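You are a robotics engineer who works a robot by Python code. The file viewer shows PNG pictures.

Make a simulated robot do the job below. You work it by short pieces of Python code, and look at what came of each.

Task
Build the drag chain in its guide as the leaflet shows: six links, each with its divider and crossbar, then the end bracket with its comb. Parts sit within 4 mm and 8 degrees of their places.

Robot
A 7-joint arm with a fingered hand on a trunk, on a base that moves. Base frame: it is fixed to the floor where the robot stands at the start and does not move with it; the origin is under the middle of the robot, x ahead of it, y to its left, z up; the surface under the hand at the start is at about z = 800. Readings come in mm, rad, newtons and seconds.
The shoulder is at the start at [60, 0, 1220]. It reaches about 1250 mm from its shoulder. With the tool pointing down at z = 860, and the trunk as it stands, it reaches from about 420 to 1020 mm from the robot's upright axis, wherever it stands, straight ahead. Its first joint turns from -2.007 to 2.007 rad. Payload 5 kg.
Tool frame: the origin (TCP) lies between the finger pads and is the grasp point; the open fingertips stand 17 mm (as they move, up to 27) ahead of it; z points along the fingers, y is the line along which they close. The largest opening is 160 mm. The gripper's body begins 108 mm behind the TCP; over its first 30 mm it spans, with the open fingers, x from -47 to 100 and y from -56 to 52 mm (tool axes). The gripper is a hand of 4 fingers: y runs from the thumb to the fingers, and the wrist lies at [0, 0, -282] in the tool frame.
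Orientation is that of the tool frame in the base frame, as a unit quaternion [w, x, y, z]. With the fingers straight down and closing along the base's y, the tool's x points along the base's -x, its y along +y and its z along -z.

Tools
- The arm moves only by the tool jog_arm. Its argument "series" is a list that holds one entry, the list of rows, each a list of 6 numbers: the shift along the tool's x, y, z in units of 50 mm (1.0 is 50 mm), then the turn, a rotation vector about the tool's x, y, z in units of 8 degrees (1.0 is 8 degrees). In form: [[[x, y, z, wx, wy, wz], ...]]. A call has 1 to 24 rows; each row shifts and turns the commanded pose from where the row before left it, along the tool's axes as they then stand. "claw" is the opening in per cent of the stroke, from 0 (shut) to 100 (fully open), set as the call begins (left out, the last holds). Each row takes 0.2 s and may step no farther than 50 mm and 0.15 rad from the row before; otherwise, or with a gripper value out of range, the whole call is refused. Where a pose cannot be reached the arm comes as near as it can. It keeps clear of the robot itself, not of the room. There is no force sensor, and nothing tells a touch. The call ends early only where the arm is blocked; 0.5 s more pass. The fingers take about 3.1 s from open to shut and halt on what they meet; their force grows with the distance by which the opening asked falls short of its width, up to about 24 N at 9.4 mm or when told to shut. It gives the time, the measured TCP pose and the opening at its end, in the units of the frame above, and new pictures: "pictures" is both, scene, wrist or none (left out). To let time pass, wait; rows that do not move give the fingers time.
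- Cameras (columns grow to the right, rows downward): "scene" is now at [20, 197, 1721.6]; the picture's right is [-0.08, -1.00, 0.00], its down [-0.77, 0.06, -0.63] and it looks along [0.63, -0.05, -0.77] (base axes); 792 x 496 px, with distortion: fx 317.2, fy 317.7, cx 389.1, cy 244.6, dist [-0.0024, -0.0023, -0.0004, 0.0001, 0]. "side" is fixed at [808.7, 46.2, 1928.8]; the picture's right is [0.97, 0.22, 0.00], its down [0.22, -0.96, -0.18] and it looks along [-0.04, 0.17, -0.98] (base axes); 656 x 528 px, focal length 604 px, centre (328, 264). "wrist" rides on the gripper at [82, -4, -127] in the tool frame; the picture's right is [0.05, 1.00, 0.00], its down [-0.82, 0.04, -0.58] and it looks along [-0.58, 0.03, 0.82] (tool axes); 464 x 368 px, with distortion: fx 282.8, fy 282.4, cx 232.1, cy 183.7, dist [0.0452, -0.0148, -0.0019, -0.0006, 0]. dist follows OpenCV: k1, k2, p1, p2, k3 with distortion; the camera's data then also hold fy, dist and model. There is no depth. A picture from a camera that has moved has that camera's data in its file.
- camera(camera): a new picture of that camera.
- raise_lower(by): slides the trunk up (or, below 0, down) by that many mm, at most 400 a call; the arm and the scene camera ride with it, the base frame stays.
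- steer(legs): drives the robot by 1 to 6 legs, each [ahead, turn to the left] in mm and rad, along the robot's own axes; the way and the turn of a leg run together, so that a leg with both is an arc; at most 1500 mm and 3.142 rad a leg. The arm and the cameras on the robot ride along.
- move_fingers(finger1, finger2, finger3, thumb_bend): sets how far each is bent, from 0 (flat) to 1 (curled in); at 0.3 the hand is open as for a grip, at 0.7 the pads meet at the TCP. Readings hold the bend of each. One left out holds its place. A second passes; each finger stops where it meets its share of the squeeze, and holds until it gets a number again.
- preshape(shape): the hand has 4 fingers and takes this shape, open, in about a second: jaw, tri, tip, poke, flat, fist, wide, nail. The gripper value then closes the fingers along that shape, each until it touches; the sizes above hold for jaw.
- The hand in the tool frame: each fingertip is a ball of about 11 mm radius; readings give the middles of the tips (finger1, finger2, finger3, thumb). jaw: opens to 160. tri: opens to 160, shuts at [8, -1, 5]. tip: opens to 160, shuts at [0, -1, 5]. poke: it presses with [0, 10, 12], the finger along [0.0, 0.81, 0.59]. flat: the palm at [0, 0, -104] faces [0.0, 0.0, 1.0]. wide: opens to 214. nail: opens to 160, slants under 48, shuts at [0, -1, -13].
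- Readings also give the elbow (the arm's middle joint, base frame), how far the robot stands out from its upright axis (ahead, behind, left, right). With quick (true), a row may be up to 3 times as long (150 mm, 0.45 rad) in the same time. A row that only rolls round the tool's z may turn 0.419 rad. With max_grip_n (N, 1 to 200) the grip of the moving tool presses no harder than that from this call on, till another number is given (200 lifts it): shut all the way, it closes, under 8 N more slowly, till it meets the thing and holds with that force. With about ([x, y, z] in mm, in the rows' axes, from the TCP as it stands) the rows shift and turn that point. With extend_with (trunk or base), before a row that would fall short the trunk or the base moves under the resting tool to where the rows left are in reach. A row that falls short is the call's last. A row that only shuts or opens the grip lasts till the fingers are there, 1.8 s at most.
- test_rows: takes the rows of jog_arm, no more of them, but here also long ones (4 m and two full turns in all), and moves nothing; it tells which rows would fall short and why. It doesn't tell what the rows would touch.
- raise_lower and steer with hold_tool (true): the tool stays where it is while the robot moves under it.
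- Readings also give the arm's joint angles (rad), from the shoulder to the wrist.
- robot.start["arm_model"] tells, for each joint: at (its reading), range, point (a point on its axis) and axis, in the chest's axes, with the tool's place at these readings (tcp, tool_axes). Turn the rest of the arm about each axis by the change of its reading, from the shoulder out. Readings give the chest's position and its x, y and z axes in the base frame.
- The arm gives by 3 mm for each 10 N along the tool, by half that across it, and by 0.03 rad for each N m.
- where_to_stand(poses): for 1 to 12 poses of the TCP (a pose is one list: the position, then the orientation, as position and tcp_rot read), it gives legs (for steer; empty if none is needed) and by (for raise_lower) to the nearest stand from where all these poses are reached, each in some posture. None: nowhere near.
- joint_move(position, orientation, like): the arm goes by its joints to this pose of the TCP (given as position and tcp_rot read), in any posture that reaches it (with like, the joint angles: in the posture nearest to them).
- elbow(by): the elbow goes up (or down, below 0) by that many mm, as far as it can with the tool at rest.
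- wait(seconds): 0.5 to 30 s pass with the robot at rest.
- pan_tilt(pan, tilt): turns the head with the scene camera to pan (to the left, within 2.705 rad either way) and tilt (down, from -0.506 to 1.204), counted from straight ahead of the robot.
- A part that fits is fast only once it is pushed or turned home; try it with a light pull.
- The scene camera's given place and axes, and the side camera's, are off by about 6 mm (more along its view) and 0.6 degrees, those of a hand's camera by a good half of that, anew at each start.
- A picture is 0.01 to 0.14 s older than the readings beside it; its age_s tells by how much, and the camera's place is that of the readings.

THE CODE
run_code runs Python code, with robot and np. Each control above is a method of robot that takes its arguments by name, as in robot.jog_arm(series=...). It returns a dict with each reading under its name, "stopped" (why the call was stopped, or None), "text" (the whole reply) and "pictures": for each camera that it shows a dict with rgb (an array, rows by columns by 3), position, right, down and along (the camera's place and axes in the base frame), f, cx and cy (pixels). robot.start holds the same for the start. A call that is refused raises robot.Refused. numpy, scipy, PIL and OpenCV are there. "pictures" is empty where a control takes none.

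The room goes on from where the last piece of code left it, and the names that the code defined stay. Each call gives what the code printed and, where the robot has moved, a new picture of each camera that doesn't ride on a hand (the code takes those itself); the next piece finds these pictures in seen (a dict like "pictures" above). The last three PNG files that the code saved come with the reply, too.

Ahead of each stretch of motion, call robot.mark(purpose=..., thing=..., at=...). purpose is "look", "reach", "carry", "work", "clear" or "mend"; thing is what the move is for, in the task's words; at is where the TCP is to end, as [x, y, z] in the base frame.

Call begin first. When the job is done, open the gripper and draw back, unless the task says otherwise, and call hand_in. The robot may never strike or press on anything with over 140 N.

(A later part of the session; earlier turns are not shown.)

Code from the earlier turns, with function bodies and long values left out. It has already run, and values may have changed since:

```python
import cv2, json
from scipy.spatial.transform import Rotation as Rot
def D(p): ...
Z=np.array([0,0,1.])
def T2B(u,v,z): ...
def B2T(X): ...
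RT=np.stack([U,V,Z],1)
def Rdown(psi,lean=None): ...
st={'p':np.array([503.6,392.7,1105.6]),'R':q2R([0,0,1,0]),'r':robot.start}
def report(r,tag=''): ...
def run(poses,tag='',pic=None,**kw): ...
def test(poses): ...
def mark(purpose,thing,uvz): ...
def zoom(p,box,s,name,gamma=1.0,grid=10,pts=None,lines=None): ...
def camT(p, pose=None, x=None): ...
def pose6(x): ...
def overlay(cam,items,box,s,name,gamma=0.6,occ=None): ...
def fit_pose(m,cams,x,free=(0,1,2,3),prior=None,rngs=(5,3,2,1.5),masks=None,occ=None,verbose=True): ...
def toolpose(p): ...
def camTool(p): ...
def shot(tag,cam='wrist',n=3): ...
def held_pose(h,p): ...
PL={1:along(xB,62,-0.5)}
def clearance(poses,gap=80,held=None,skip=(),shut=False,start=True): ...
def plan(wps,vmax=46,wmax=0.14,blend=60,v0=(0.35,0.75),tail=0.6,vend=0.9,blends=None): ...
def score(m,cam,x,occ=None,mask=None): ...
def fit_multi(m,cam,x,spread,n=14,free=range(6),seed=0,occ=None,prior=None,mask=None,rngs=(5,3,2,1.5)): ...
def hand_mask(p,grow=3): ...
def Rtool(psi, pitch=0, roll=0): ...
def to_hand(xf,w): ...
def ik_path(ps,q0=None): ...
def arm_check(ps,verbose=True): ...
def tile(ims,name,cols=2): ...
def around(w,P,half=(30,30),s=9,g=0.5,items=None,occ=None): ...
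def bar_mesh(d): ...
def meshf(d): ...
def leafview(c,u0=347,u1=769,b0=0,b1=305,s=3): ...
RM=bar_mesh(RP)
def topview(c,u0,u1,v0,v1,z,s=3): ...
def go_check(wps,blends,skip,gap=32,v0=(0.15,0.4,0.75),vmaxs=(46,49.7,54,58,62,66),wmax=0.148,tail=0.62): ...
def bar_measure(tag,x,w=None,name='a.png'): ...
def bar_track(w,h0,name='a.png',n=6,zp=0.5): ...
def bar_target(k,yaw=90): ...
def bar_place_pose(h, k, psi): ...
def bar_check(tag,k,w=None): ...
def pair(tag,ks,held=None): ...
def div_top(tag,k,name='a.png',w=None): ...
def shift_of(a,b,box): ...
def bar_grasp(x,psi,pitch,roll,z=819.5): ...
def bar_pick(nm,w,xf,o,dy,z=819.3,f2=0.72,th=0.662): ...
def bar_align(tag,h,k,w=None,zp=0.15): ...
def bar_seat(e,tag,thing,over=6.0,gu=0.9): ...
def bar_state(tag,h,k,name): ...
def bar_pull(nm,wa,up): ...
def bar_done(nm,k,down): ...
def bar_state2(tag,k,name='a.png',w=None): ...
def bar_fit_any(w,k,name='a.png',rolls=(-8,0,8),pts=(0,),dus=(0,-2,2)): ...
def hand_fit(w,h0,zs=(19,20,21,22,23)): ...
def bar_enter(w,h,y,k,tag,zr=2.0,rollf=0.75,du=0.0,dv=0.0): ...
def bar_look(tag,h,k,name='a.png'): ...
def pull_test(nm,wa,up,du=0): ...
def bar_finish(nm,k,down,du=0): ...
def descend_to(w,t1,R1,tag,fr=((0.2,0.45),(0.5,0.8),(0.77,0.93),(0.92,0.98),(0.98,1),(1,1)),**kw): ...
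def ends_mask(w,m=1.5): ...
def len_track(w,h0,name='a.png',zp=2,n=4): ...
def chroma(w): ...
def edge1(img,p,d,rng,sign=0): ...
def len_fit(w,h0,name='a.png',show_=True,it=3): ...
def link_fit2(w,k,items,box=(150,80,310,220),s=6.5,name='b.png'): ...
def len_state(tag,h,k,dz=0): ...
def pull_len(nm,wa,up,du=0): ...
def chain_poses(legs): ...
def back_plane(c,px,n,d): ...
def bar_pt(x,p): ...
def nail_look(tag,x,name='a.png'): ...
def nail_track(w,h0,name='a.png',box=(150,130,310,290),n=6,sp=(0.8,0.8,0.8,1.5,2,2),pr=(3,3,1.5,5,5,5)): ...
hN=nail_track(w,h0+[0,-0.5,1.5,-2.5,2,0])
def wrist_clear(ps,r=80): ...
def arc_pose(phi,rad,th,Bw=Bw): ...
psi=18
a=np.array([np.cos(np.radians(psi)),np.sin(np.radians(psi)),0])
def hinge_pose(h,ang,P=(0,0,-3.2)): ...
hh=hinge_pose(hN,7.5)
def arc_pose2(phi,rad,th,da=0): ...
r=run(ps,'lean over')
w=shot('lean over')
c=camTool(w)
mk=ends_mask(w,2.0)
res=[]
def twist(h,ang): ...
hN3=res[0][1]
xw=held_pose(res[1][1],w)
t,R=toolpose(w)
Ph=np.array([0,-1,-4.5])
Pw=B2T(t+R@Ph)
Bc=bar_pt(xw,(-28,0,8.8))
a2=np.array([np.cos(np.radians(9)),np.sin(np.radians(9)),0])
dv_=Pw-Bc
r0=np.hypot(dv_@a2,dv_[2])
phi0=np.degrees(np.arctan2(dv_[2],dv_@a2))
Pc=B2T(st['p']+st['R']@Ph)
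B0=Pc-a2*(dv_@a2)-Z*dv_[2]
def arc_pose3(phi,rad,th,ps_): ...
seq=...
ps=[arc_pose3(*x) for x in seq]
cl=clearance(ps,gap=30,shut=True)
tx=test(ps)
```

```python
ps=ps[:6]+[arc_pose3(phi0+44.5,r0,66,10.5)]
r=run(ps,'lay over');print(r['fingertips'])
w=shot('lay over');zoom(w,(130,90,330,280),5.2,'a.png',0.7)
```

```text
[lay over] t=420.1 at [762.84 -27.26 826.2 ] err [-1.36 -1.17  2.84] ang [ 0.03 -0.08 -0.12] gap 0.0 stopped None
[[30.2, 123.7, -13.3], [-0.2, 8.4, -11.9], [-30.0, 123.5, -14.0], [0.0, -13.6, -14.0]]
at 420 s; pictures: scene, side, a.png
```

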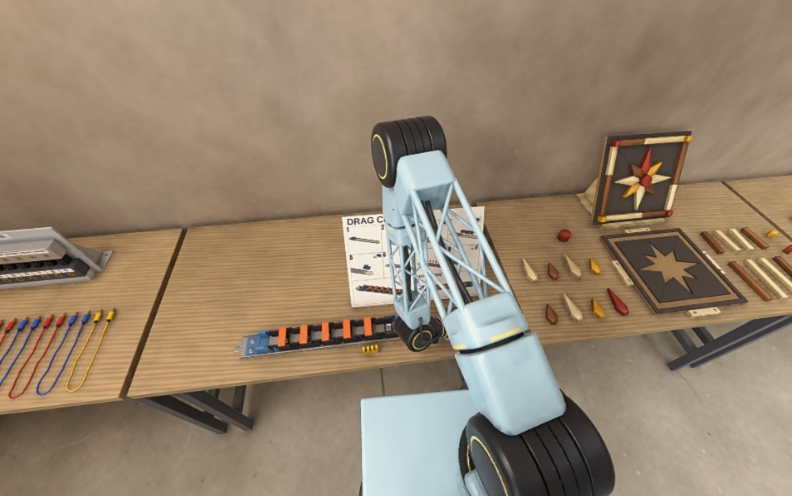

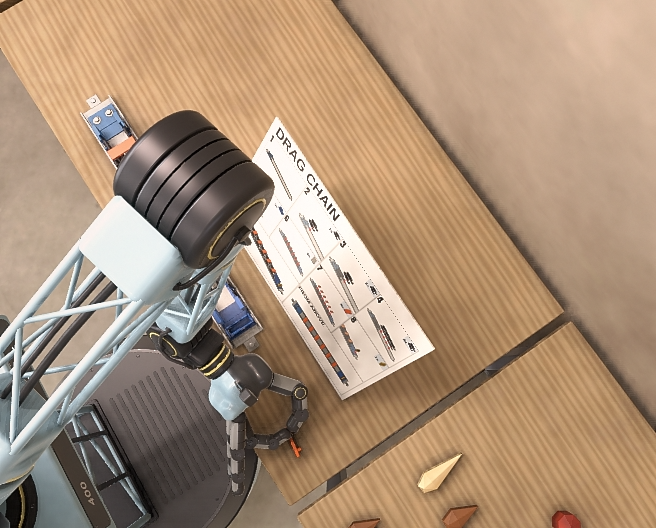

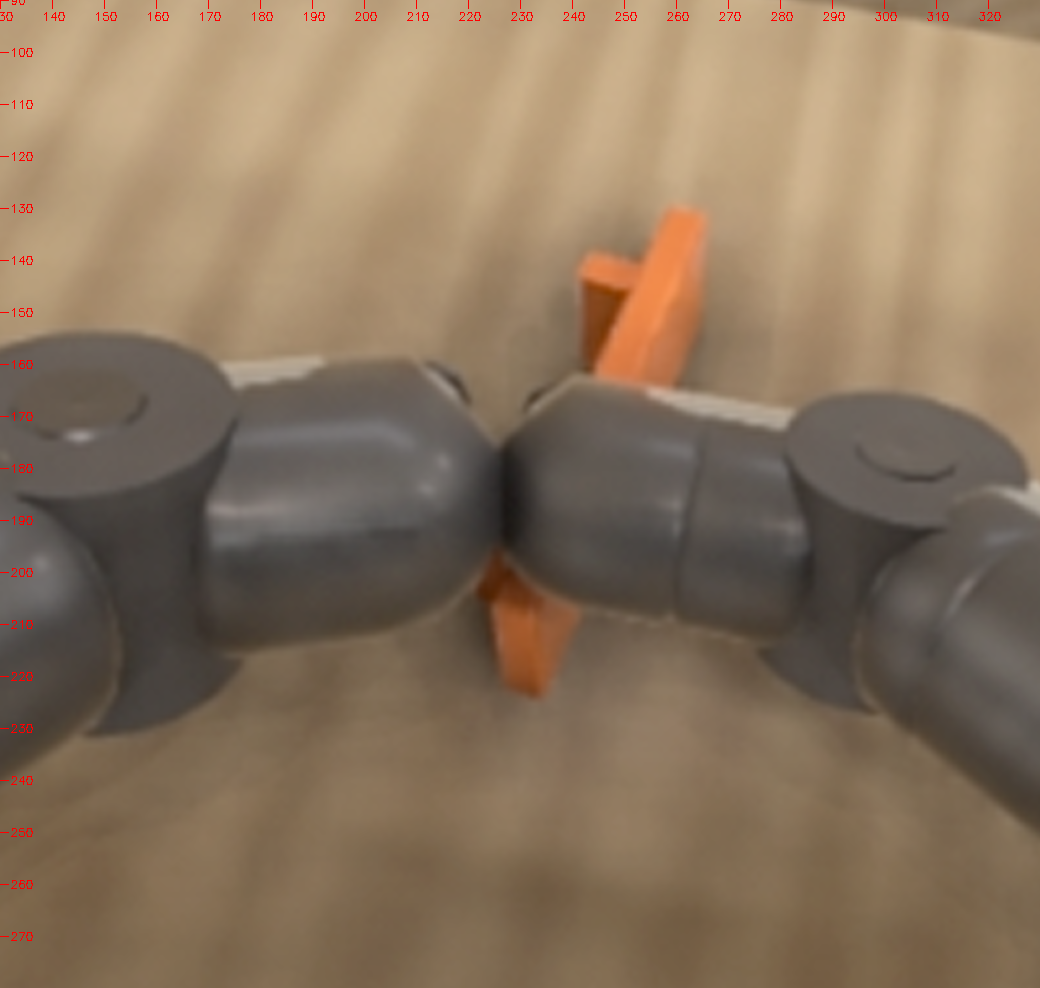

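```python
c=camT(w);mk=np.zeros((368,464),np.uint8);cv2.fillPoly(mk,[np.array([(130,157),(212,157),(226,174),(240,160),(330,165),(330,225),(280,215),(240,208),(226,197),(205,212),(130,225)])],1);mk=mk>0
res=[]
for u0 in(772,780):
  for v0 in(-38,-33):
    for yw in(-10,-4):
        x0=np.array([u0,v0+8.8,810,yw,0,90.]);y_=fit_pose(RM,[c],x0,free=(0,1,3,5),prior=[5,5,1,6,2,5],masks=[mk],rngs=(6,4,2,1.5,1.2),verbose=False);res.append((score(RM,c,y_,None,mk),y_))
res.sort(key=lambda a:-a[0])
for s_,y_ in res[:4]: print('%.2f'%s_,y_,'top edge',bar_pt(y_,(-28,10,8.8)),bar_pt(y_,(28,10,8.8)))
xS=res[0][1];overlay(c,[(RM,xS,(0,255,0))],(180,110,300,240),8,'a.png',0.7)
t,R=toolpose(w);ft=B2T(t+np.array(w['r']['fingertips'])@R.T);print(ft)
```

```text
5.00 [774.81 -28.58 810.    -9.28   0.    83.97] top edge [745.94 -31.67 820.87] [801.2  -40.7  820.87]
4.99 [775.16 -28.5  810.    -9.33   0.    83.32] top edge [746.3  -31.44 820.96] [801.56 -40.52 820.96]
3.98 [779.51 -24.3  810.   -11.62   0.    84.84] top edge [750.5  -26.36 820.75] [805.35 -37.64 820.75]
3.72 [777.9  -29.82 810.    -5.95   0.    84.5 ] top edge [749.24 -34.68 820.8 ] [804.94 -40.48 820.8 ]
[[ 786.53 -148.62  858.6 ]
 [ 754.84  -37.18  830.38]
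 [ 761.82 -152.89  803.87]
 [ 749.06  -15.87  831.44]]
at 420 s; pictures: a.png
```

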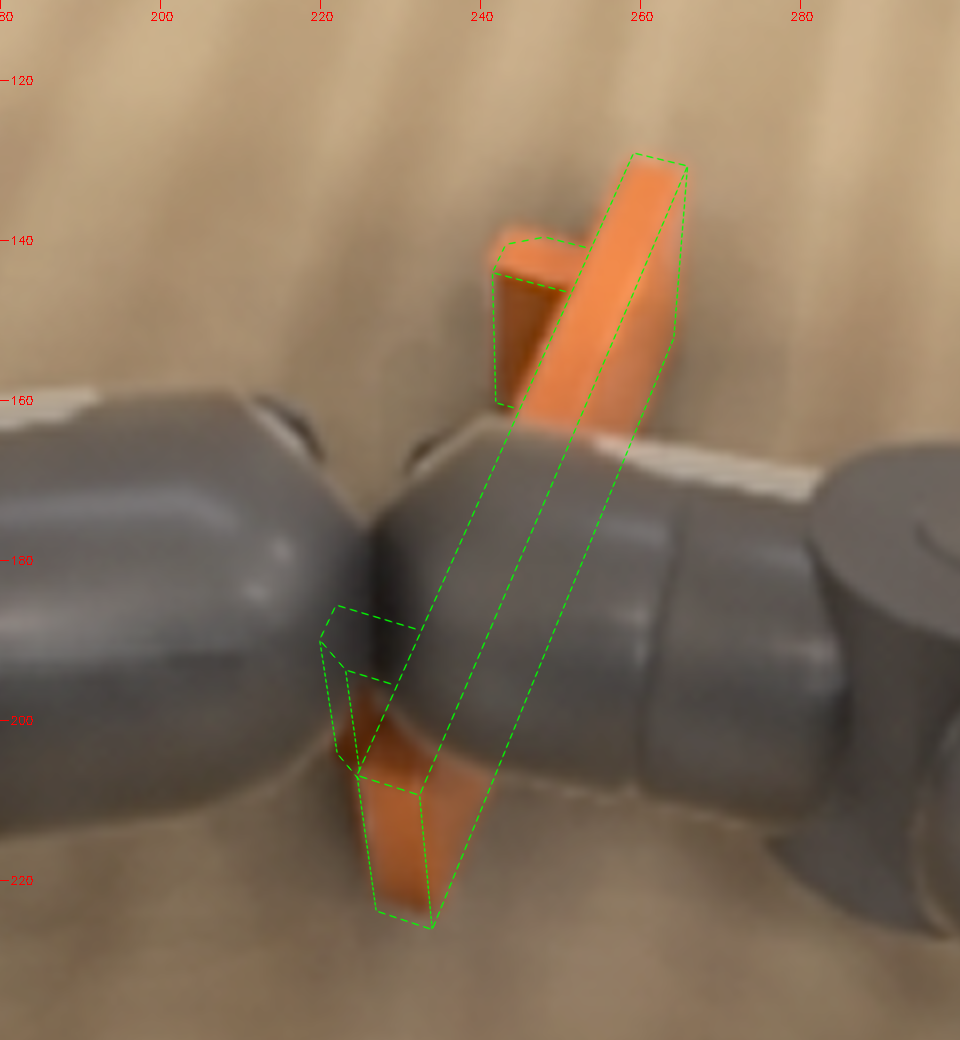

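```python
n_=np.array([0.16,0.987,0]);ds=[n_*d+[0,0,z] for d,z in((2,0.4),(5.5,0.8),(9.5,0.6),(13.5,0.3),(17,0),(20,-0.3),(22.5,-0.5),(24,-0.5))]
ps=[(st['p']+RT@d,st['R']) for d in ds];print(clearance(ps,gap=4),wrist_clear(ps,65))
for nm,P_,r_ in(('idle tip',(-30,124,-14),11),('idle link',(-30,100,-42),12),('idle mid',(-30,85,-60),14)): print(nm,B2T(ps[-1][0]+ps[-1][1]@np.array(P_,float)),r_)
cl=clearance(ps,gap=4);assert cl.get('chain',(99,))[0]>15
r=run(ps,'roll over');print(r['fingertips'])
w=shot('roll over');zoom(w,(130,90,330,280),5.2,'a.png',0.7)
```

```text
{'leaflet': (44.4, 8, [0.0, -56.0, -58.0]), 'table': (-10.3, 8, [-30.0, 124.0, -14.0]), 'forearm': (129.4, 8, None), 'chain': (24.4, 8, [0.0, 0.0, -229.0]), 'guide end': (20.6, 7, [0.0, 0.0, -150.0])} ('wrist: table 73', {'chain': 30, 'comb': 78, 'guide end': 58}, 'leaflet 122')
idle tip [ 766.06 -128.88  801.15] 11
idle link [ 736.54 -109.94  812.54] 12
idle mid [717.64 -98.19 819.86] 14
[roll over] t=422.4 at [767.62  -5.76 823.7 ] err [-0.42 -3.36  0.84] ang [-0.67  0.03 -0.09] gap 0.0 stopped None
[[29.8, 99.5, 2.3], [-0.5, 6.3, -12.0], [-30.0, 107.1, -2.4], [0.3, -12.7, -14.0]]
at 422 s; pictures: scene, side, a.png
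```

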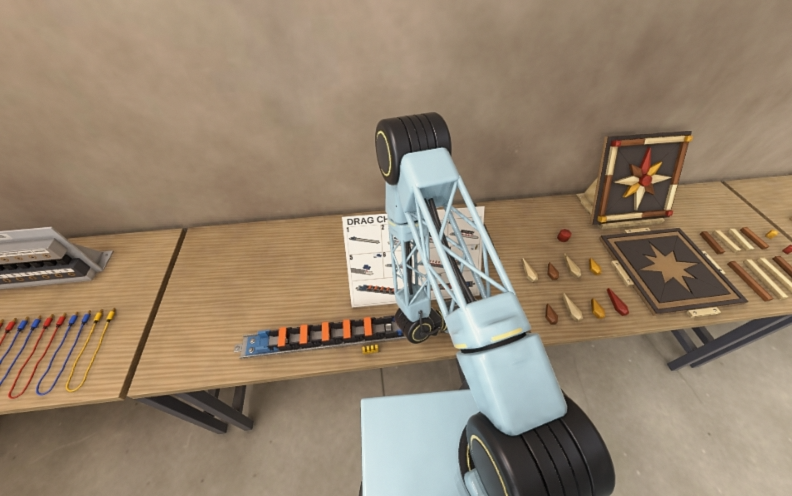

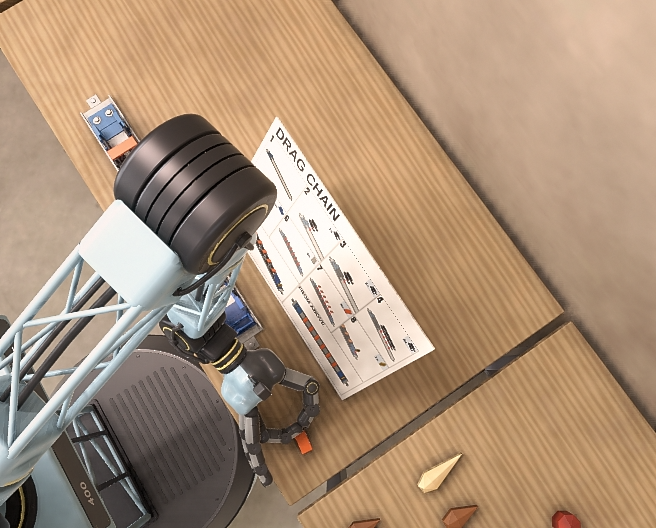

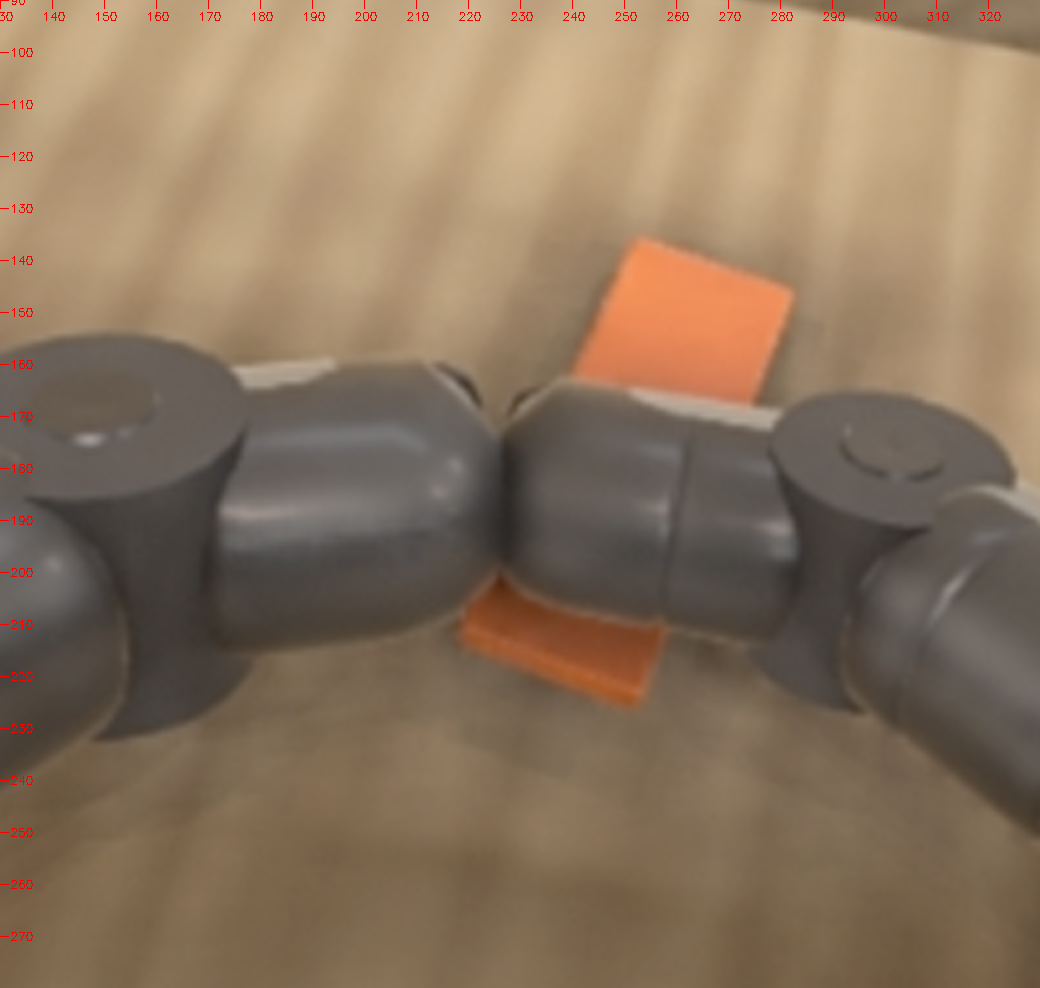

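```python
c=camT(w);xR=fit_multi(RM,c,[777,-19,799.8,-9.3,0,0],[2.5,2.5,0,2,0,0],n=10,free=(0,1,3),mask=mk,rngs=(6,4,2,1.5,1.2));overlay(c,[(RM,xR,(0,255,0))],(180,110,300,240),6,'b.png',0.7)
c0=B2T(st['p'])
wps=[(c0+[0,-8,22],st['R']),((800,-18,872),Rtool(12,56,0))]
ps=plan(wps,blends=[12]);print(len(ps),clearance(ps,gap=20),wrist_clear(ps,65));fa,mg,Q=arm_check(ps);tx=test(ps);print(tx.split('\n')[0]);clo=clearance(ps[-1:],gap=160,start=False);print('open',clo)
assert 'every row' in tx and clo['leaflet'][0]>15
mark('clear','dropped crossbar for link 6',(800,-18,872));r=run(ps,'lift',claw=25)
r=robot.preshape(shape='tip');report(r,'tip');print(r['fingertips'])
w=shot('after roll');c=camT(w);xR=fit_multi(RM,c,xR,[1.5,1.5,0,1,0,0],n=6,free=(0,1,3),mask=hand_mask(w,1),rngs=(5,3,2,1.2));overlay(c,[(RM,xR,(0,255,0))],(150,150,330,330),5,'a.png',0.7)
```

```text
best [777.34 -19.45 799.8   -9.41   0.     0.  ] score 5.51
7 {'leaflet': (42.0, 0, [0.0, -58.0, -58.0]), 'table': (-10.3, 0, [-30.0, 124.0, -14.0]), 'forearm': (129.4, 0, None), 'chain': (24.4, 0, [0.0, 0.0, -229.0]), 'guide end': (20.7, 0, [0.0, 0.0, -150.0])} ('wrist: table 84', {'chain': 42, 'comb': 89, 'guide end': 69}, 'leaflet 131')
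forearm (138.4, 0) end q [-0.12  0.94  0.01  2.53  1.25 -1.06  1.94] margin [1.71 1.25 2.52 0.03 1.4  0.8  1.03] min|j6| 1.06 max step [0.06 0.07 0.02 0.06 0.09 0.06 0.01] elbow [ 568.   41. 1480.]
every row is in reach
open {'leaflet': (36.7, 0, [0.0, -92.0, 4.0]), 'forearm': (190.0, 0, None)}
[lift] t=424.2 at [800.75 -18.68 872.1 ] err [ 0.75 -0.68  0.1 ] ang [-0.01 -0.18 -0.26] gap 38.9 stopped None
[tip] t=425.1 at [800.68 -18.6  872.  ] err [ 0.68 -0.6   0.  ] ang [-0.01 -0.18 -0.26] gap 158.2 stopped None
[[29.8, 124.6, -15.6], [-0.3, 86.7, 6.5], [-29.8, 123.7, -13.2], [-0.2, -90.7, 5.6]]
best [777.66 -18.66 799.8   -9.4    0.     0.  ] score 7.28
at 425 s; pictures: scene, side, b.png, a.png
```

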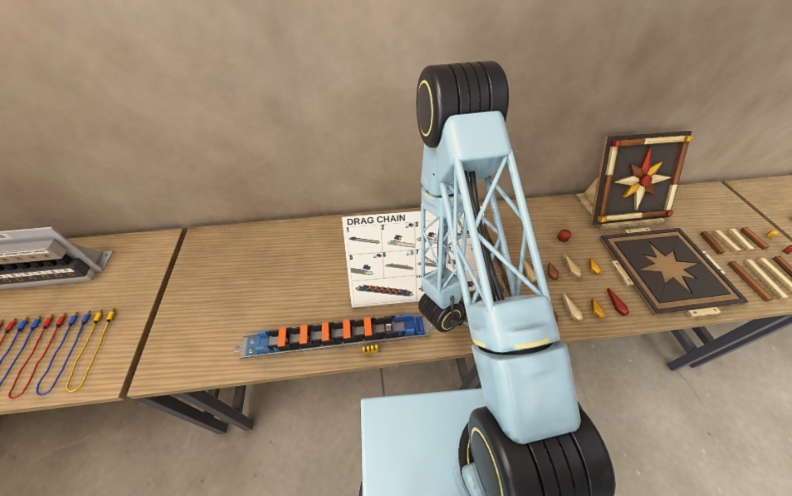

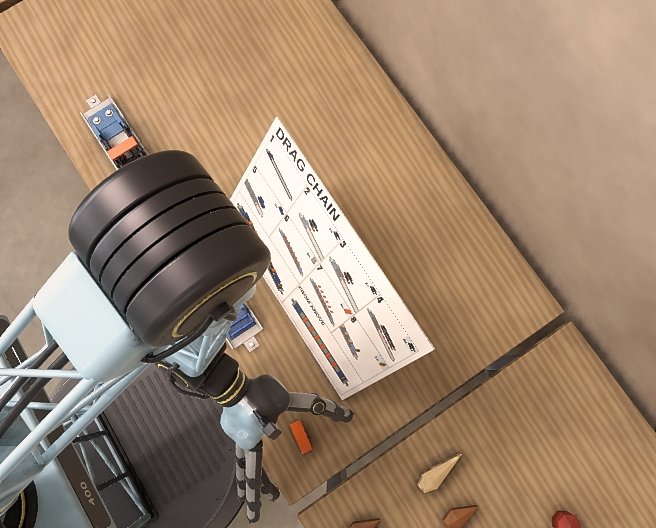

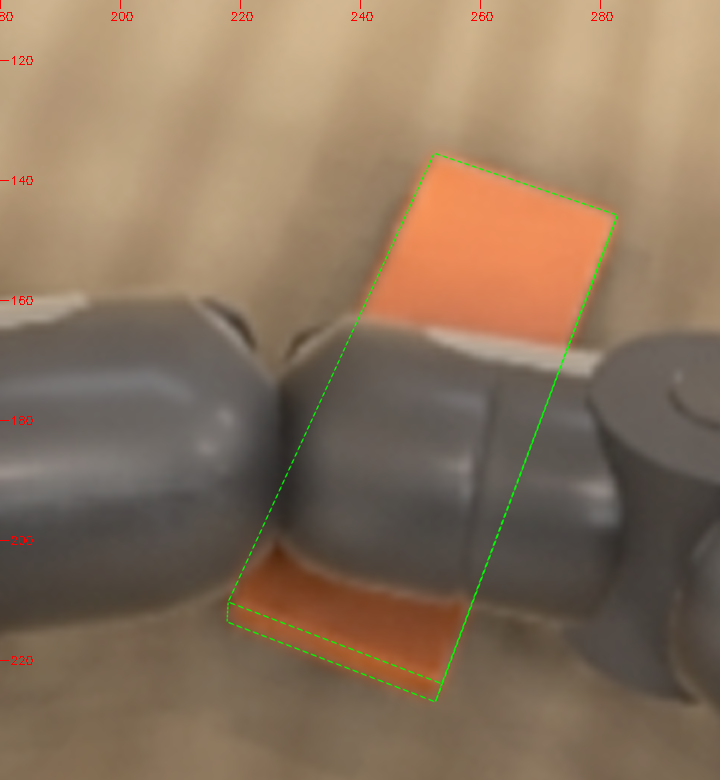

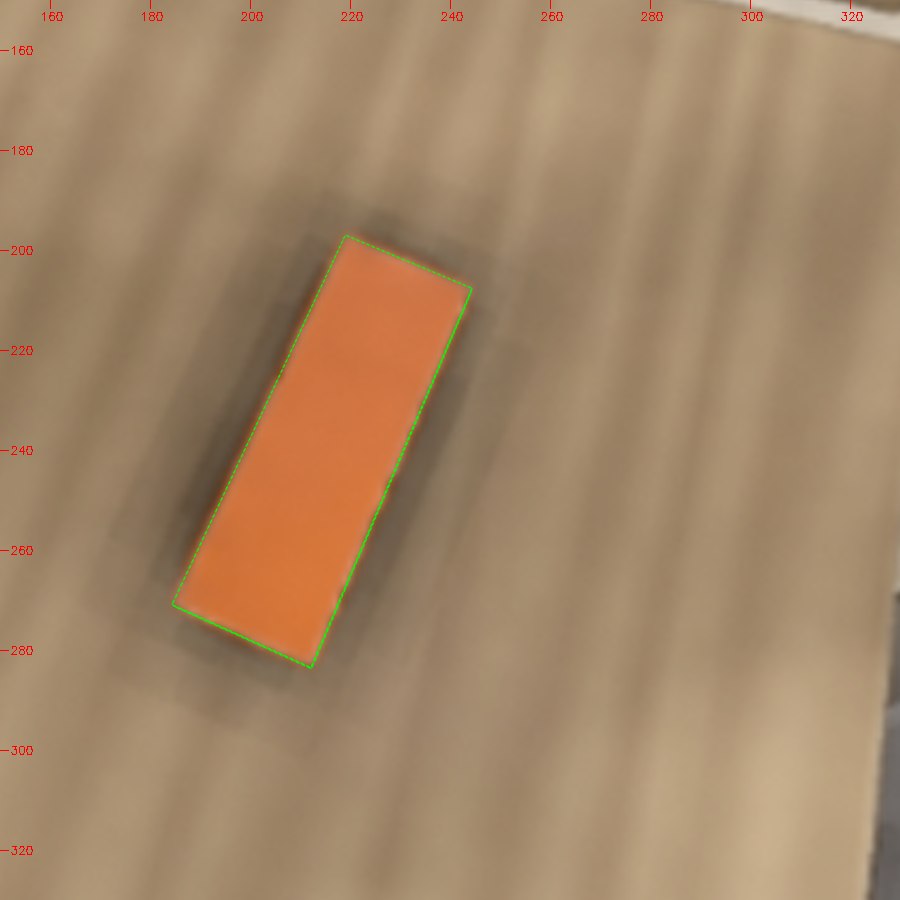

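```python
g,R_=bar_grasp(xR,xR[3]+90,-6,1.2,z=820.0);c0=B2T(st['p'])
wps=[((832,12,878),Rtool(38,24,0)),(g+[12,12,52],Rtool(76,-4,1)),(g+[0,0,16],R_)]
ps=plan(wps,blends=[25,20],wmax=0.14,v0=(0.25,0.6));print(len(ps));fa,mg,Q=arm_check(ps);print(Q[::3]);tx=test(ps);print(tx.split('\n')[0])
gaps=[max(70,160-52*0.2*i) for i in range(len(ps))];cls=[clearance([p_],gap=g_,start=False) for p_,g_ in zip(ps,gaps)];print([min(v[0] for v in c_.values()) for c_ in cls]);print(cls[-1])
assert 'every row' in tx and mg>0.02 and min(min(v[0] for v in c_.values()) for c_ in cls)>12
mark('reach','crossbar of link 6',g);r=run(ps,'B5b hover',claw=44);print(r['fingertips'],r['joint angles'])
w,xf,o,dy,d=bar_measure('B5b hover',xR)
```

```text
17
forearm (164.8, 16) end q [ 0.29  0.71 -0.09  2.36  0.07  0.17  1.26] margin [ 1.62  0.91  2.47 -0.04  1.65  0.96  1.07] min|j6| 0.04 max step [0.09 0.07 0.02 0.04 0.16 0.14 0.08] elbow [ 721.  -50. 1571.]
[[-0.1   0.92  0.01  2.54  1.21 -1.04  1.94]
 [ 0.09  0.75 -0.04  2.6   0.79 -0.79  1.79]
 [ 0.32  0.62 -0.04  2.55  0.4  -0.39  1.62]
 [ 0.33  0.6  -0.09  2.45  0.23 -0.04  1.42]
 [ 0.31  0.66 -0.09  2.36  0.08  0.2   1.27]
 [ 0.29  0.7  -0.09  2.36  0.07  0.18  1.26]]
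would fall short: row 3, 4, 5, 6, 7 (row 3: joint 4 at its end (1 is at the shoulder); short by 8.0 mm and 0.14 rad; another posture of the arm reaches the last pose; with extend_with the robot looks for a place from which the rows are in reach)
[35.6, 37.7, 39.1, 41.4, 44.8, 49.3, 54.3, 60.3, 67.6, 75.4, 82.3, 87.5, 76.9, 70.8, 20.8, 18.8, 18.0]
{'leaflet': (67.1, 0, [84.0, -4.0, -135.0]), 'table': (18.0, 0, [0.0, -48.0, 4.0]), 'forearm': (164.8, 0, None)}
Traceback (most recent call last):
  File "code248", line 5, in <module>
    assert 'every row' in tx and mg>0.02 and min(min(v[0] for v in c_.values()) for c_ in cls)>12
           ^^^^^^^^^^^^^^^^^^^^^^^^^^^^^^^^^^^^^^^^^^^^^^^^^^^^^^^^^^^^^^^^^^^^^^^^^^^^^^^^^^^^^^
AssertionError
at 425 s; pictures: scene, side
```

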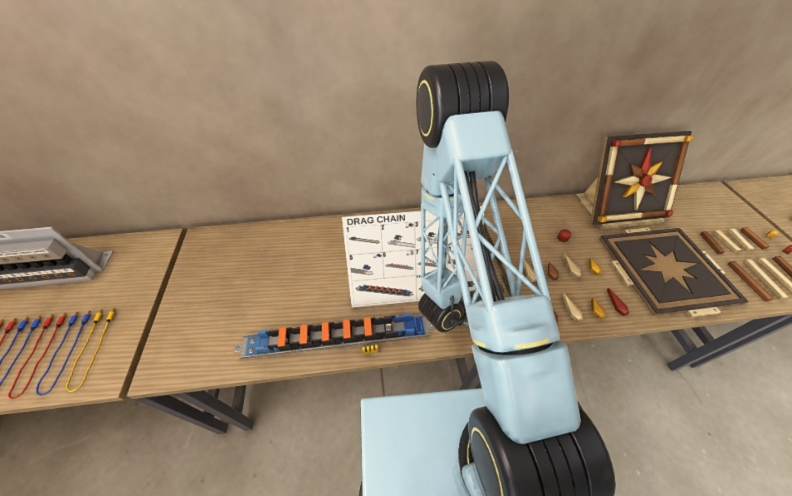

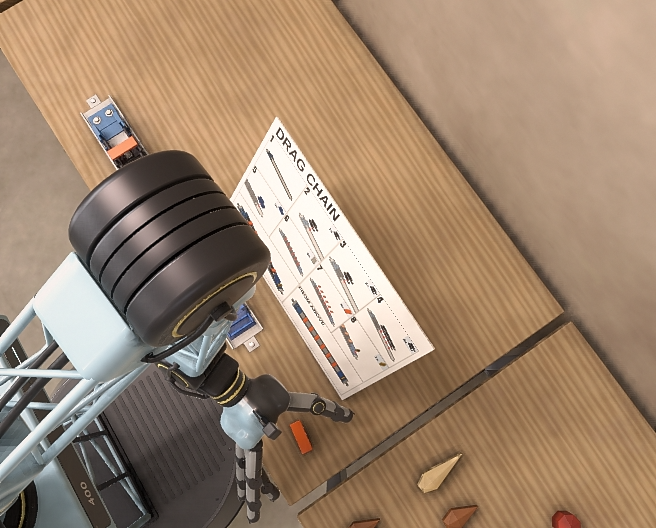

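```python
wps=[((828,5,868),Rtool(16,28,9)),(g+[14,12,50],Rtool(66,-5,3)),(g+[0,0,16],R_)]
ps=plan(wps,blends=[18,20],wmax=0.14,v0=(0.25,0.6));print(len(ps));fa,mg,Q=arm_check(ps);print(Q[::3]);tx=test(ps);print(tx.split('\n')[0])
gaps=[max(70,160-52*0.2*i) for i in range(len(ps))];cls=[clearance([p_],gap=g_,start=False) for p_,g_ in zip(ps,gaps)];print([min(v[0] for v in c_.values()) for c_ in cls]);print(cls[-1])
assert 'every row' in tx and mg>0.02 and min(min(v[0] for v in c_.values()) for c_ in cls)>12
mark('reach','crossbar of link 6',g);r=run(ps,'B5b hover',claw=44);print(r['fingertips'],r['joint angles'])
w,xf,o,dy,d=bar_measure('B5b hover',xR)
```

```text
18
forearm (164.8, 17) end q [ 0.75  0.76  0.41  2.36  2.02 -0.37 -0.77] margin [1.18 0.94 2.13 0.03 0.74 0.98 1.09] min|j6| 0.13 max step [0.21 0.08 0.2  0.03 0.29 0.17 0.43] elbow [ 853. -113. 1555.]
[[-0.1   0.92  0.01  2.53  1.24 -1.03  1.91]
 [ 0.09  0.73 -0.02  2.47  1.29 -0.61  1.49]
 [ 0.17  0.65 -0.09  2.44  1.39 -0.3   0.95]
 [ 0.39  0.62  0.05  2.41  1.93 -0.2  -0.05]
 [ 0.77  0.72  0.43  2.35  2.12 -0.39 -0.7 ]
 [ 0.75  0.75  0.42  2.36  2.03 -0.37 -0.77]]
every row is in reach
[35.5, 37.7, 39.8, 42.7, 44.3, 44.2, 46.9, 52.6, 60.9, 68.8, 74.3, 79.5, 80.1, 72.1, 21.4, 19.2, 18.4, 18.0]
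{'leaflet': (67.1, 0, [84.0, -4.0, -135.0]), 'table': (18.0, 0, [0.0, -48.0, 4.0]), 'forearm': (164.8, 0, None)}
[B5b hover] t=429.2 at [777.18 -19.   834.8 ] err [-0.07 -0.94 -1.2 ] ang [-0.15 -0.1  -0.07] gap 70.3 stopped None
[[29.8, 124.6, -15.6], [0.1, 45.1, 5.7], [-29.8, 123.7, -13.2], [0.2, -47.8, 4.5]] [0.717, 0.75, 0.375, 2.361, 2.053, -0.347, -0.796]
best [778.28 -18.64 799.8   -9.83   0.     0.  ] score 6.37
with z [778.28 -18.66 799.77] offset [  0.34   1.4  -16.41] tool [ 1.43  0.11 -0.15] dyaw -0.5 arm [ 0.27 -1.36 -1.2 ]
at 429 s; pictures: scene, side, a.png
```

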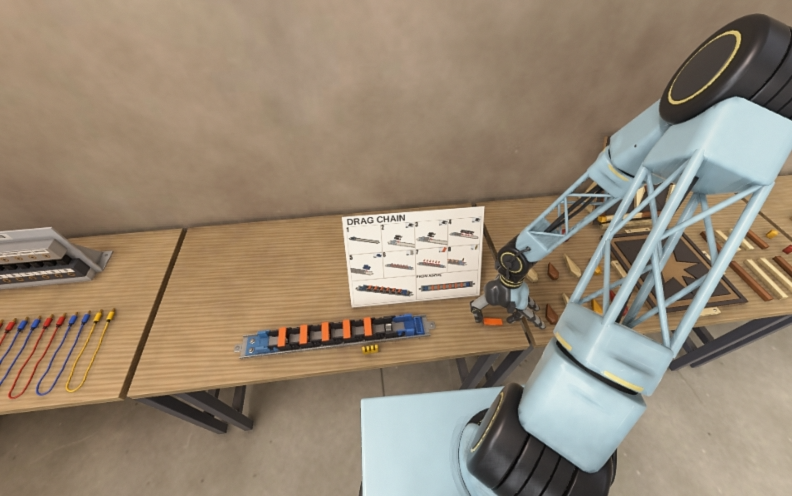

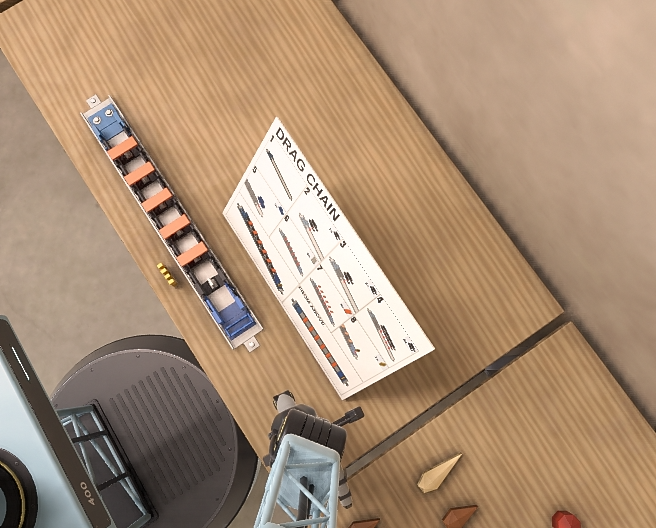

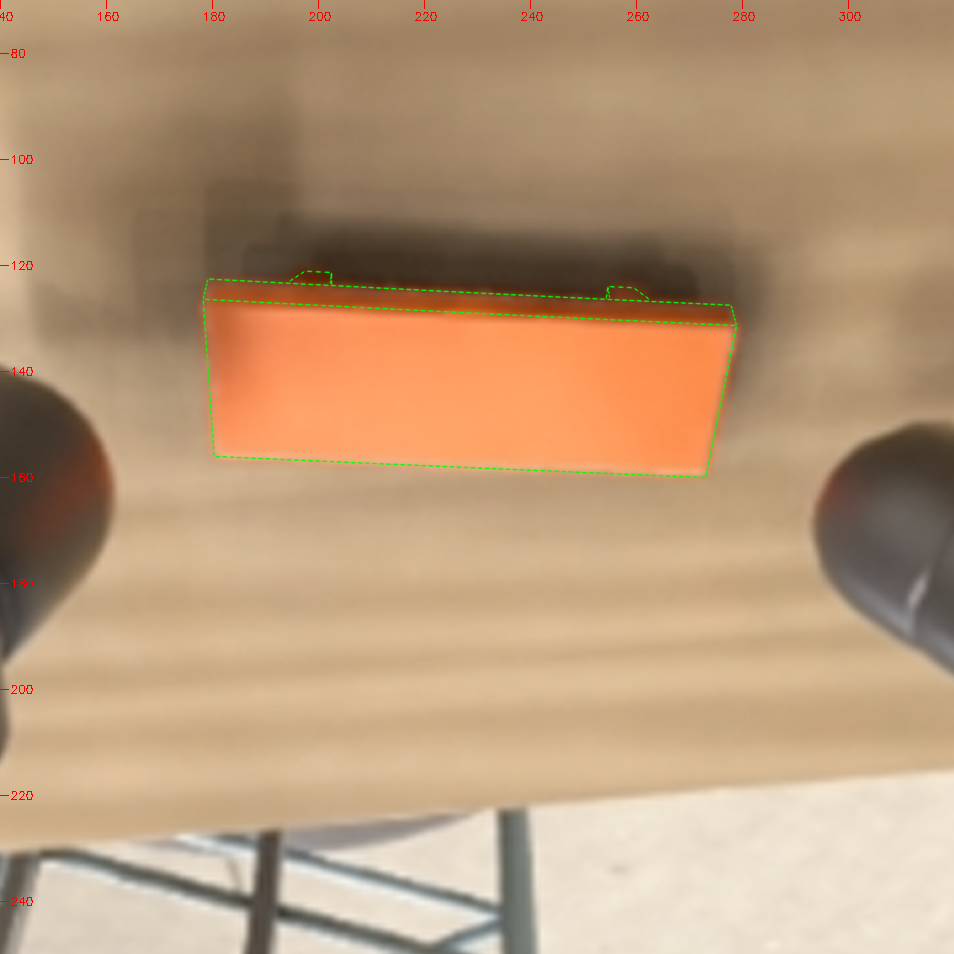

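```python
sdc=shot('side chain','side',n=6)
g,R_=bar_grasp(xf,xf[3]+90,-6,1.2,z=819.2)
r=descend_to(w,g,R_,'B5b down');print(r['fingertips'])
w,xf,o,dy,d=bar_measure('B5b down',xf,name='b.png');zt=B2T(toolpose(w)[0])[2];print('z',zt)
if zt<820.4 and abs(d[1])<3 and abs(d[0])<2.5:
    r=run([(st['p'].copy(),st['R'])],'B5b grip',claw=0,max_grip_n=9);print(r['bend'],r['fingertips'])
    w=shot('B5b grip');h=len_fit(w,to_hand(xf,w))
```

```text
move [  0.35   1.39 -15.6 ] [ 0.2   0.08 -0.34]
[B5b down] t=430.7 at [779.56 -17.45 820.9 ] err [ 1.96 -0.77  0.5 ] ang [-0.45 -0.12  0.27] gap 70.3 stopped None
[[29.8, 124.6, -15.6], [0.1, 45.1, 5.7], [-29.8, 123.7, -13.2], [0.2, -47.8, 4.5]]
best [778.64 -19.25 799.8   -9.69   0.     0.  ] score 6.63
with z [778.72 -18.96 800.19] offset [-1.04 -1.23 -2.  ] tool [-1.38 -0.83  0.13] dyaw -0.2 arm [ 1.67 -0.72 -0.03]
z 820.376435252871
[B5b grip] t=432.5 at [779.56 -17.45 821.2 ] err [ 1.96 -0.77  0.8 ] ang [-0.45 -0.12  0.27] gap 50.2 stopped None
[0.13, 0.58, 0.13, 0.57] [[29.8, 110.9, -4.3], [0.1, 34.4, 6.3], [-30.0, 110.9, -3.7], [-0.1, -37.3, 3.8]]
h [   0.71   -0.22   20.8    89.73   -1.31 -172.01] top centre [-0.81  0.04 10.01] world [779.   -18.87 799.92  -9.31   0.06   1.77] rms 0.21
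at 432 s; pictures: scene, side, b.png, a.png
```

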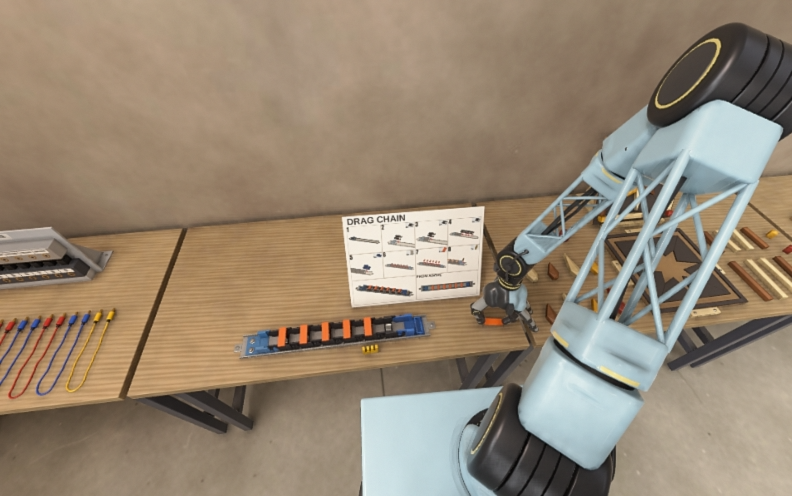

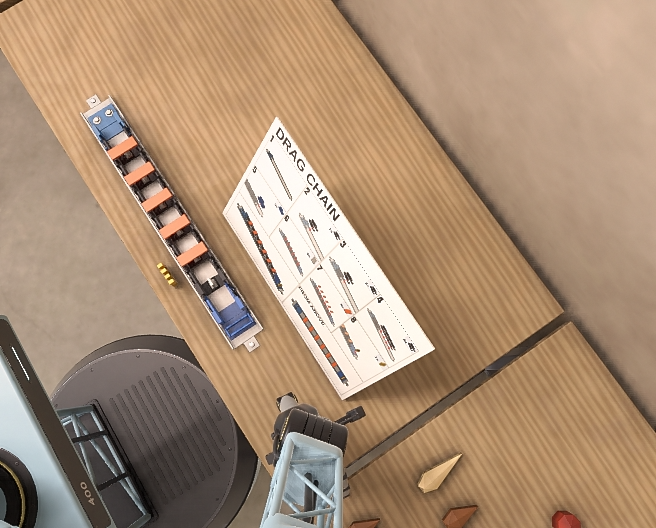

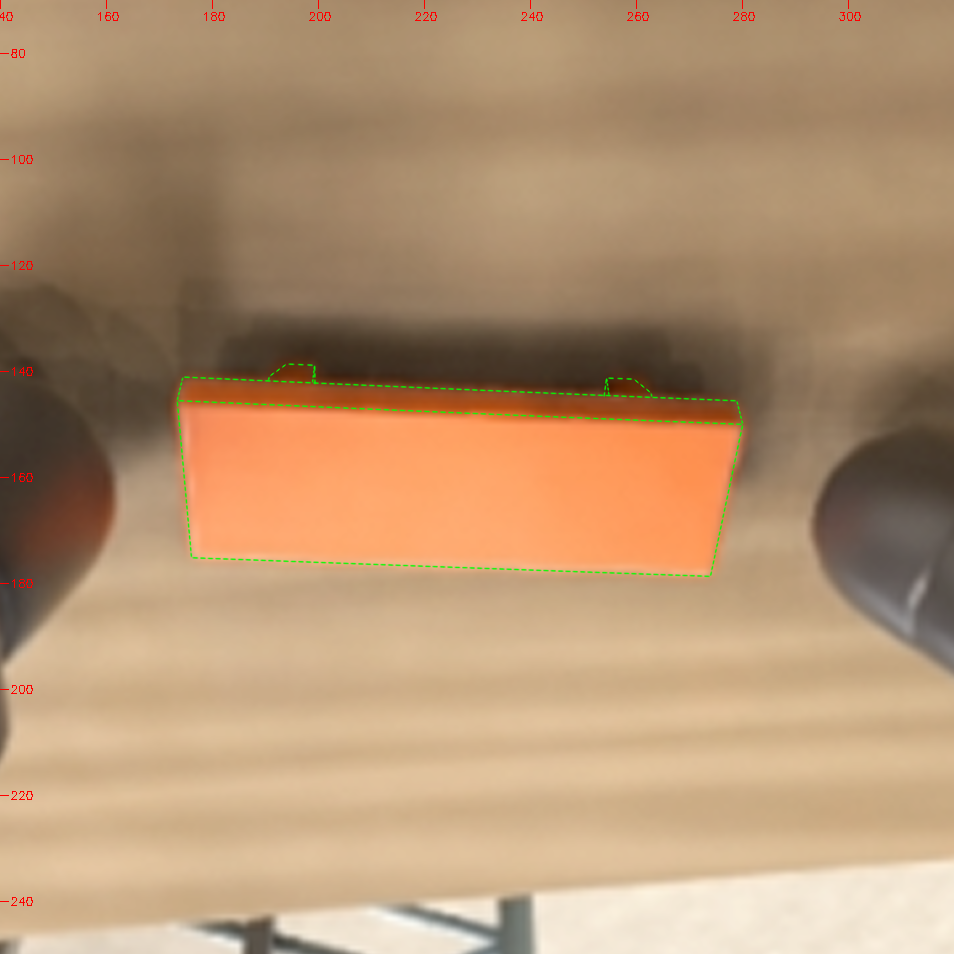

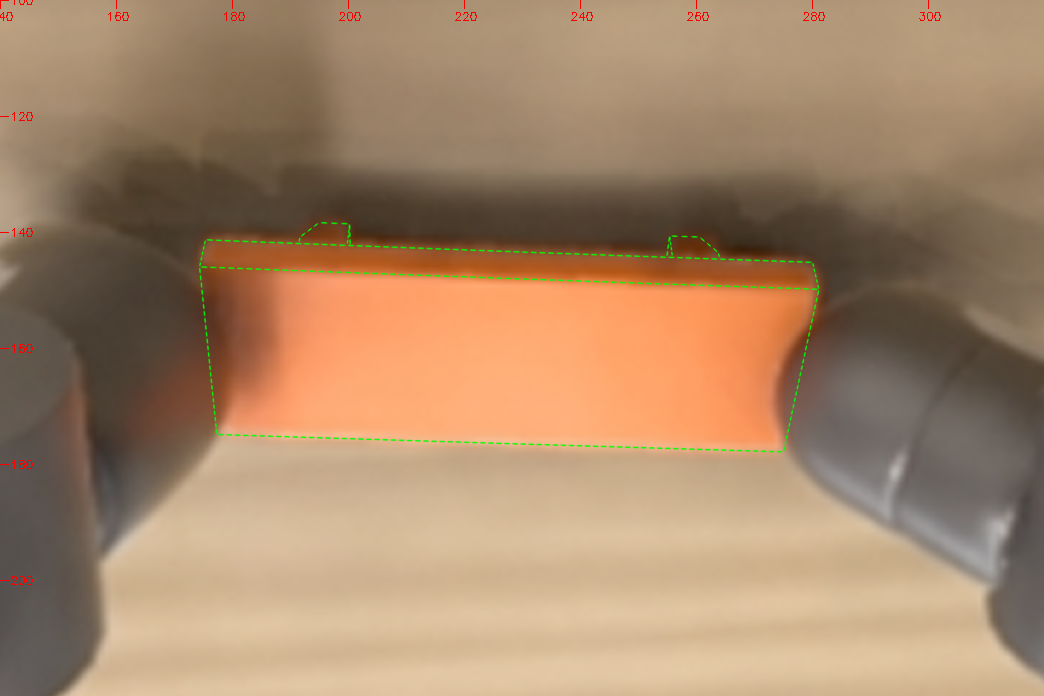

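```python
k=6;hp=h.copy();hp[5]=-173.3;tp_,Rp=bar_place_pose(hp,k,0);print(tp_,np.degrees(Rot.from_matrix(Rdown(0).T@Rp).as_rotvec()))
c0=B2T(st['p'])
for mid in(Rtool(35,-6,3),Rtool(35,-10,5),Rtool(40,-3,0)):
    wps=[(c0+[-3,2,42],st['R']),((610,10,882),mid),(tp_+[24,0,34],Rp),(tp_+[0.3,0,11],Rp)]
    ps,kw,cl,fa,ok=go_check(wps,[24,70,24],(),wmax=0.148,gap=54);print(np.array([B2T(p+R@h[:3]) for p,R in ps])[:,[0,2]].round(0).tolist());Q=ik_path(ps);print(Q[::3])
```

```text
[453.72  -2.44 852.94] [-1.32 -6.7   0.2 ]
17 vmax 46 {'leaflet': (59.2, 0, [84.0, -4.0, -135.0]), 'table': (2.7, 0, [0.0, -40.0, 4.0]), 'chain': (4.7, 17, [0.0, -40.0, 4.0])}
forearm (159.6, 0) end q [-0.11  0.64  0.24  2.44  2.83 -0.07  0.57] margin [1.21 0.9  2.12 0.11 0.03 1.62 2.19] min|j6| 0.07 max step [0.12 0.04 0.05 0.01 0.08 0.05 0.14] elbow [ 569.  -56. 1595.]
every row is in reach
[[777.0, 806.0], [776.0, 823.0], [762.0, 842.0], [733.0, 847.0], [704.0, 850.0], [676.0, 853.0], [647.0, 857.0], [618.0, 859.0], [589.0, 861.0], [560.0, 863.0], [532.0, 864.0], [503.0, 865.0], [470.0, 859.0], [459.0, 849.0], [454.0, 845.0], [453.0, 844.0], [452.0, 843.0]]
[[ 0.7   0.77  0.36  2.35  2.03 -0.33 -0.77]
 [ 0.68  0.68  0.45  2.39  2.21 -0.38 -0.65]
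 [ 0.48  0.65  0.42  2.4   2.4  -0.33 -0.23]
 [ 0.26  0.61  0.37  2.43  2.6  -0.24  0.16]
 [-0.03  0.6   0.27  2.46  2.82 -0.11  0.54]
 [-0.1   0.64  0.24  2.44  2.83 -0.07  0.57]]
17 vmax 46 {'leaflet': (59.2, 0, [84.0, -4.0, -135.0]), 'table': (2.7, 0, [0.0, -40.0, 4.0]), 'chain': (4.7, 17, [0.0, -40.0, 4.0])}
forearm (148.8, 7) end q [-0.11  0.64  0.24  2.44  2.85 -0.07  0.55] margin [1.2  0.91 2.08 0.11 0.01 1.59 2.19] min|j6| 0.07 max step [0.15 0.03 0.07 0.02 0.08 0.07 0.14] elbow [ 568.  -56. 1595.]
every row is in reach
[[777.0, 806.0], [776.0, 823.0], [761.0, 842.0], [732.0, 847.0], [704.0, 850.0], [675.0, 854.0], [645.0, 857.0], [616.0, 859.0], [588.0, 862.0], [559.0, 863.0], [531.0, 864.0], [502.0, 865.0], [470.0, 859.0], [459.0, 849.0], [454.0, 845.0], [453.0, 844.0], [452.0, 843.0]]
[[ 0.7   0.77  0.36  2.35  2.03 -0.33 -0.77]
 [ 0.7   0.69  0.47  2.37  2.24 -0.41 -0.67]
 [ 0.54  0.68  0.48  2.37  2.47 -0.42 -0.31]
 [ 0.33  0.64  0.43  2.4   2.65 -0.3   0.09]
 [-0.04  0.6   0.27  2.46  2.84 -0.1   0.52]
 [-0.11  0.64  0.24  2.44  2.85 -0.07  0.55]]
17 vmax 46 {'leaflet': (59.2, 0, [84.0, -4.0, -135.0]), 'table': (2.7, 0, [0.0, -40.0, 4.0]), 'chain': (4.7, 17, [0.0, -40.0, 4.0])}
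forearm (159.7, 0) end q [-0.11  0.64  0.24  2.44  2.82 -0.07  0.58] margin [1.21 0.9  2.12 0.1  0.04 1.63 2.19] min|j6| 0.07 max step [0.1  0.04 0.05 0.02 0.08 0.04 0.16] elbow [ 569.  -56. 1595.]
every row is in reach
[[777.0, 806.0], [776.0, 823.0], [761.0, 842.0], [729.0, 847.0], [697.0, 851.0], [666.0, 854.0], [638.0, 857.0], [609.0, 860.0], [581.0, 862.0], [553.0, 863.0], [526.0, 864.0], [500.0, 865.0], [470.0, 859.0], [459.0, 849.0], [454.0, 845.0], [453.0, 844.0], [452.0, 843.0]]
[[ 0.7   0.77  0.36  2.35  2.03 -0.33 -0.77]
 [ 0.67  0.67  0.43  2.4   2.19 -0.35 -0.62]
 [ 0.39  0.61  0.34  2.45  2.34 -0.23 -0.15]
 [ 0.18  0.59  0.31  2.46  2.56 -0.18  0.22]
 [-0.03  0.6   0.27  2.46  2.81 -0.11  0.55]
 [-0.1   0.64  0.24  2.44  2.82 -0.07  0.58]]
at 432 s; pictures: scene, side
```

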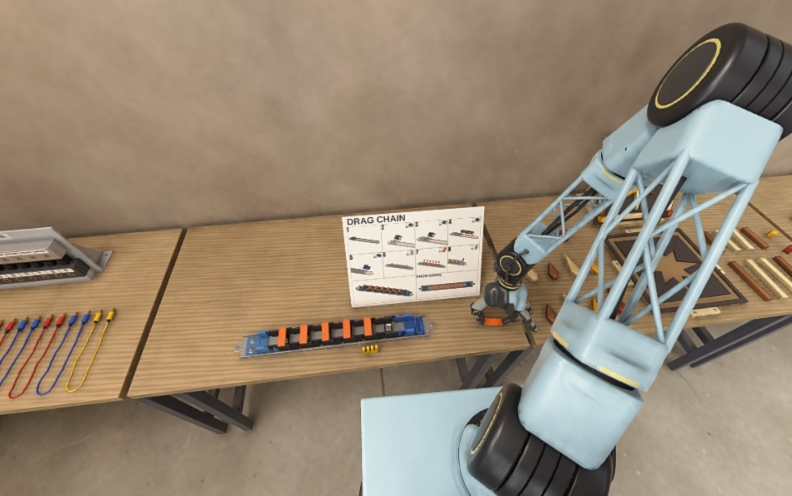

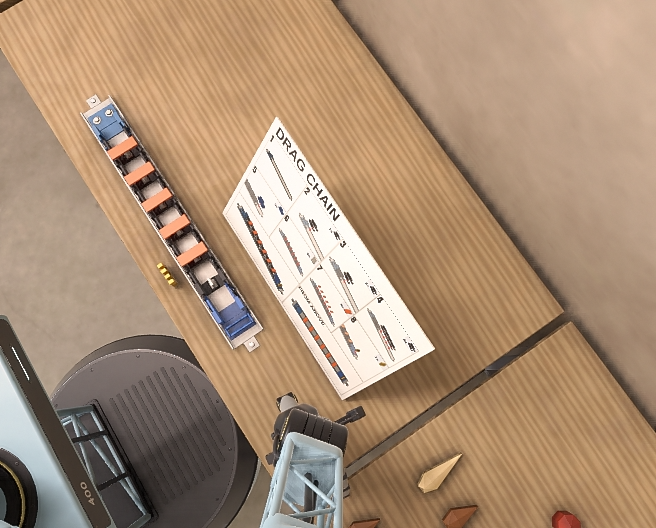

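```python
assert ok
mark('carry','crossbar of link 6',tp_);r=run(ps,'B5b carry',max_grip_n=6,**kw);print(r['fingertips'],r['joint angles'])
w,h,y=len_state('B5b over 6',h,6,0.7);print(PL[6])
```

```text
[B5b carry] t=436.1 at [454.31  -2.78 864.3 ] err [ 0.29 -0.34  0.36] ang [ 0.07 -0.05  0.4 ] gap 49.7 stopped None
[[29.9, 94.5, 4.2], [0.2, 34.4, 6.1], [-29.1, 95.3, 5.1], [-0.1, -37.3, 3.8]] [-0.061, 0.648, 0.288, 2.442, 2.454, -0.086, 0.934]
h [   0.12   -0.11   21.89   89.93   -1.3  -173.11] top centre [-1.19  0.14 11.07] world [451.8   -3.64 841.75 -89.9    0.04   0.19] rms 0.27
best [453.49  -2.57 802.9   -0.21   0.     0.  ] score 6.18
bar - place [-1.72 -1.08  9.35] 0.3 arm [ 0.21 -0.82 -0.44]
[452.    -2.7  802.9   -0.21   0.     0.  ]
at 436 s; pictures: scene, side, a.png, b.png
```

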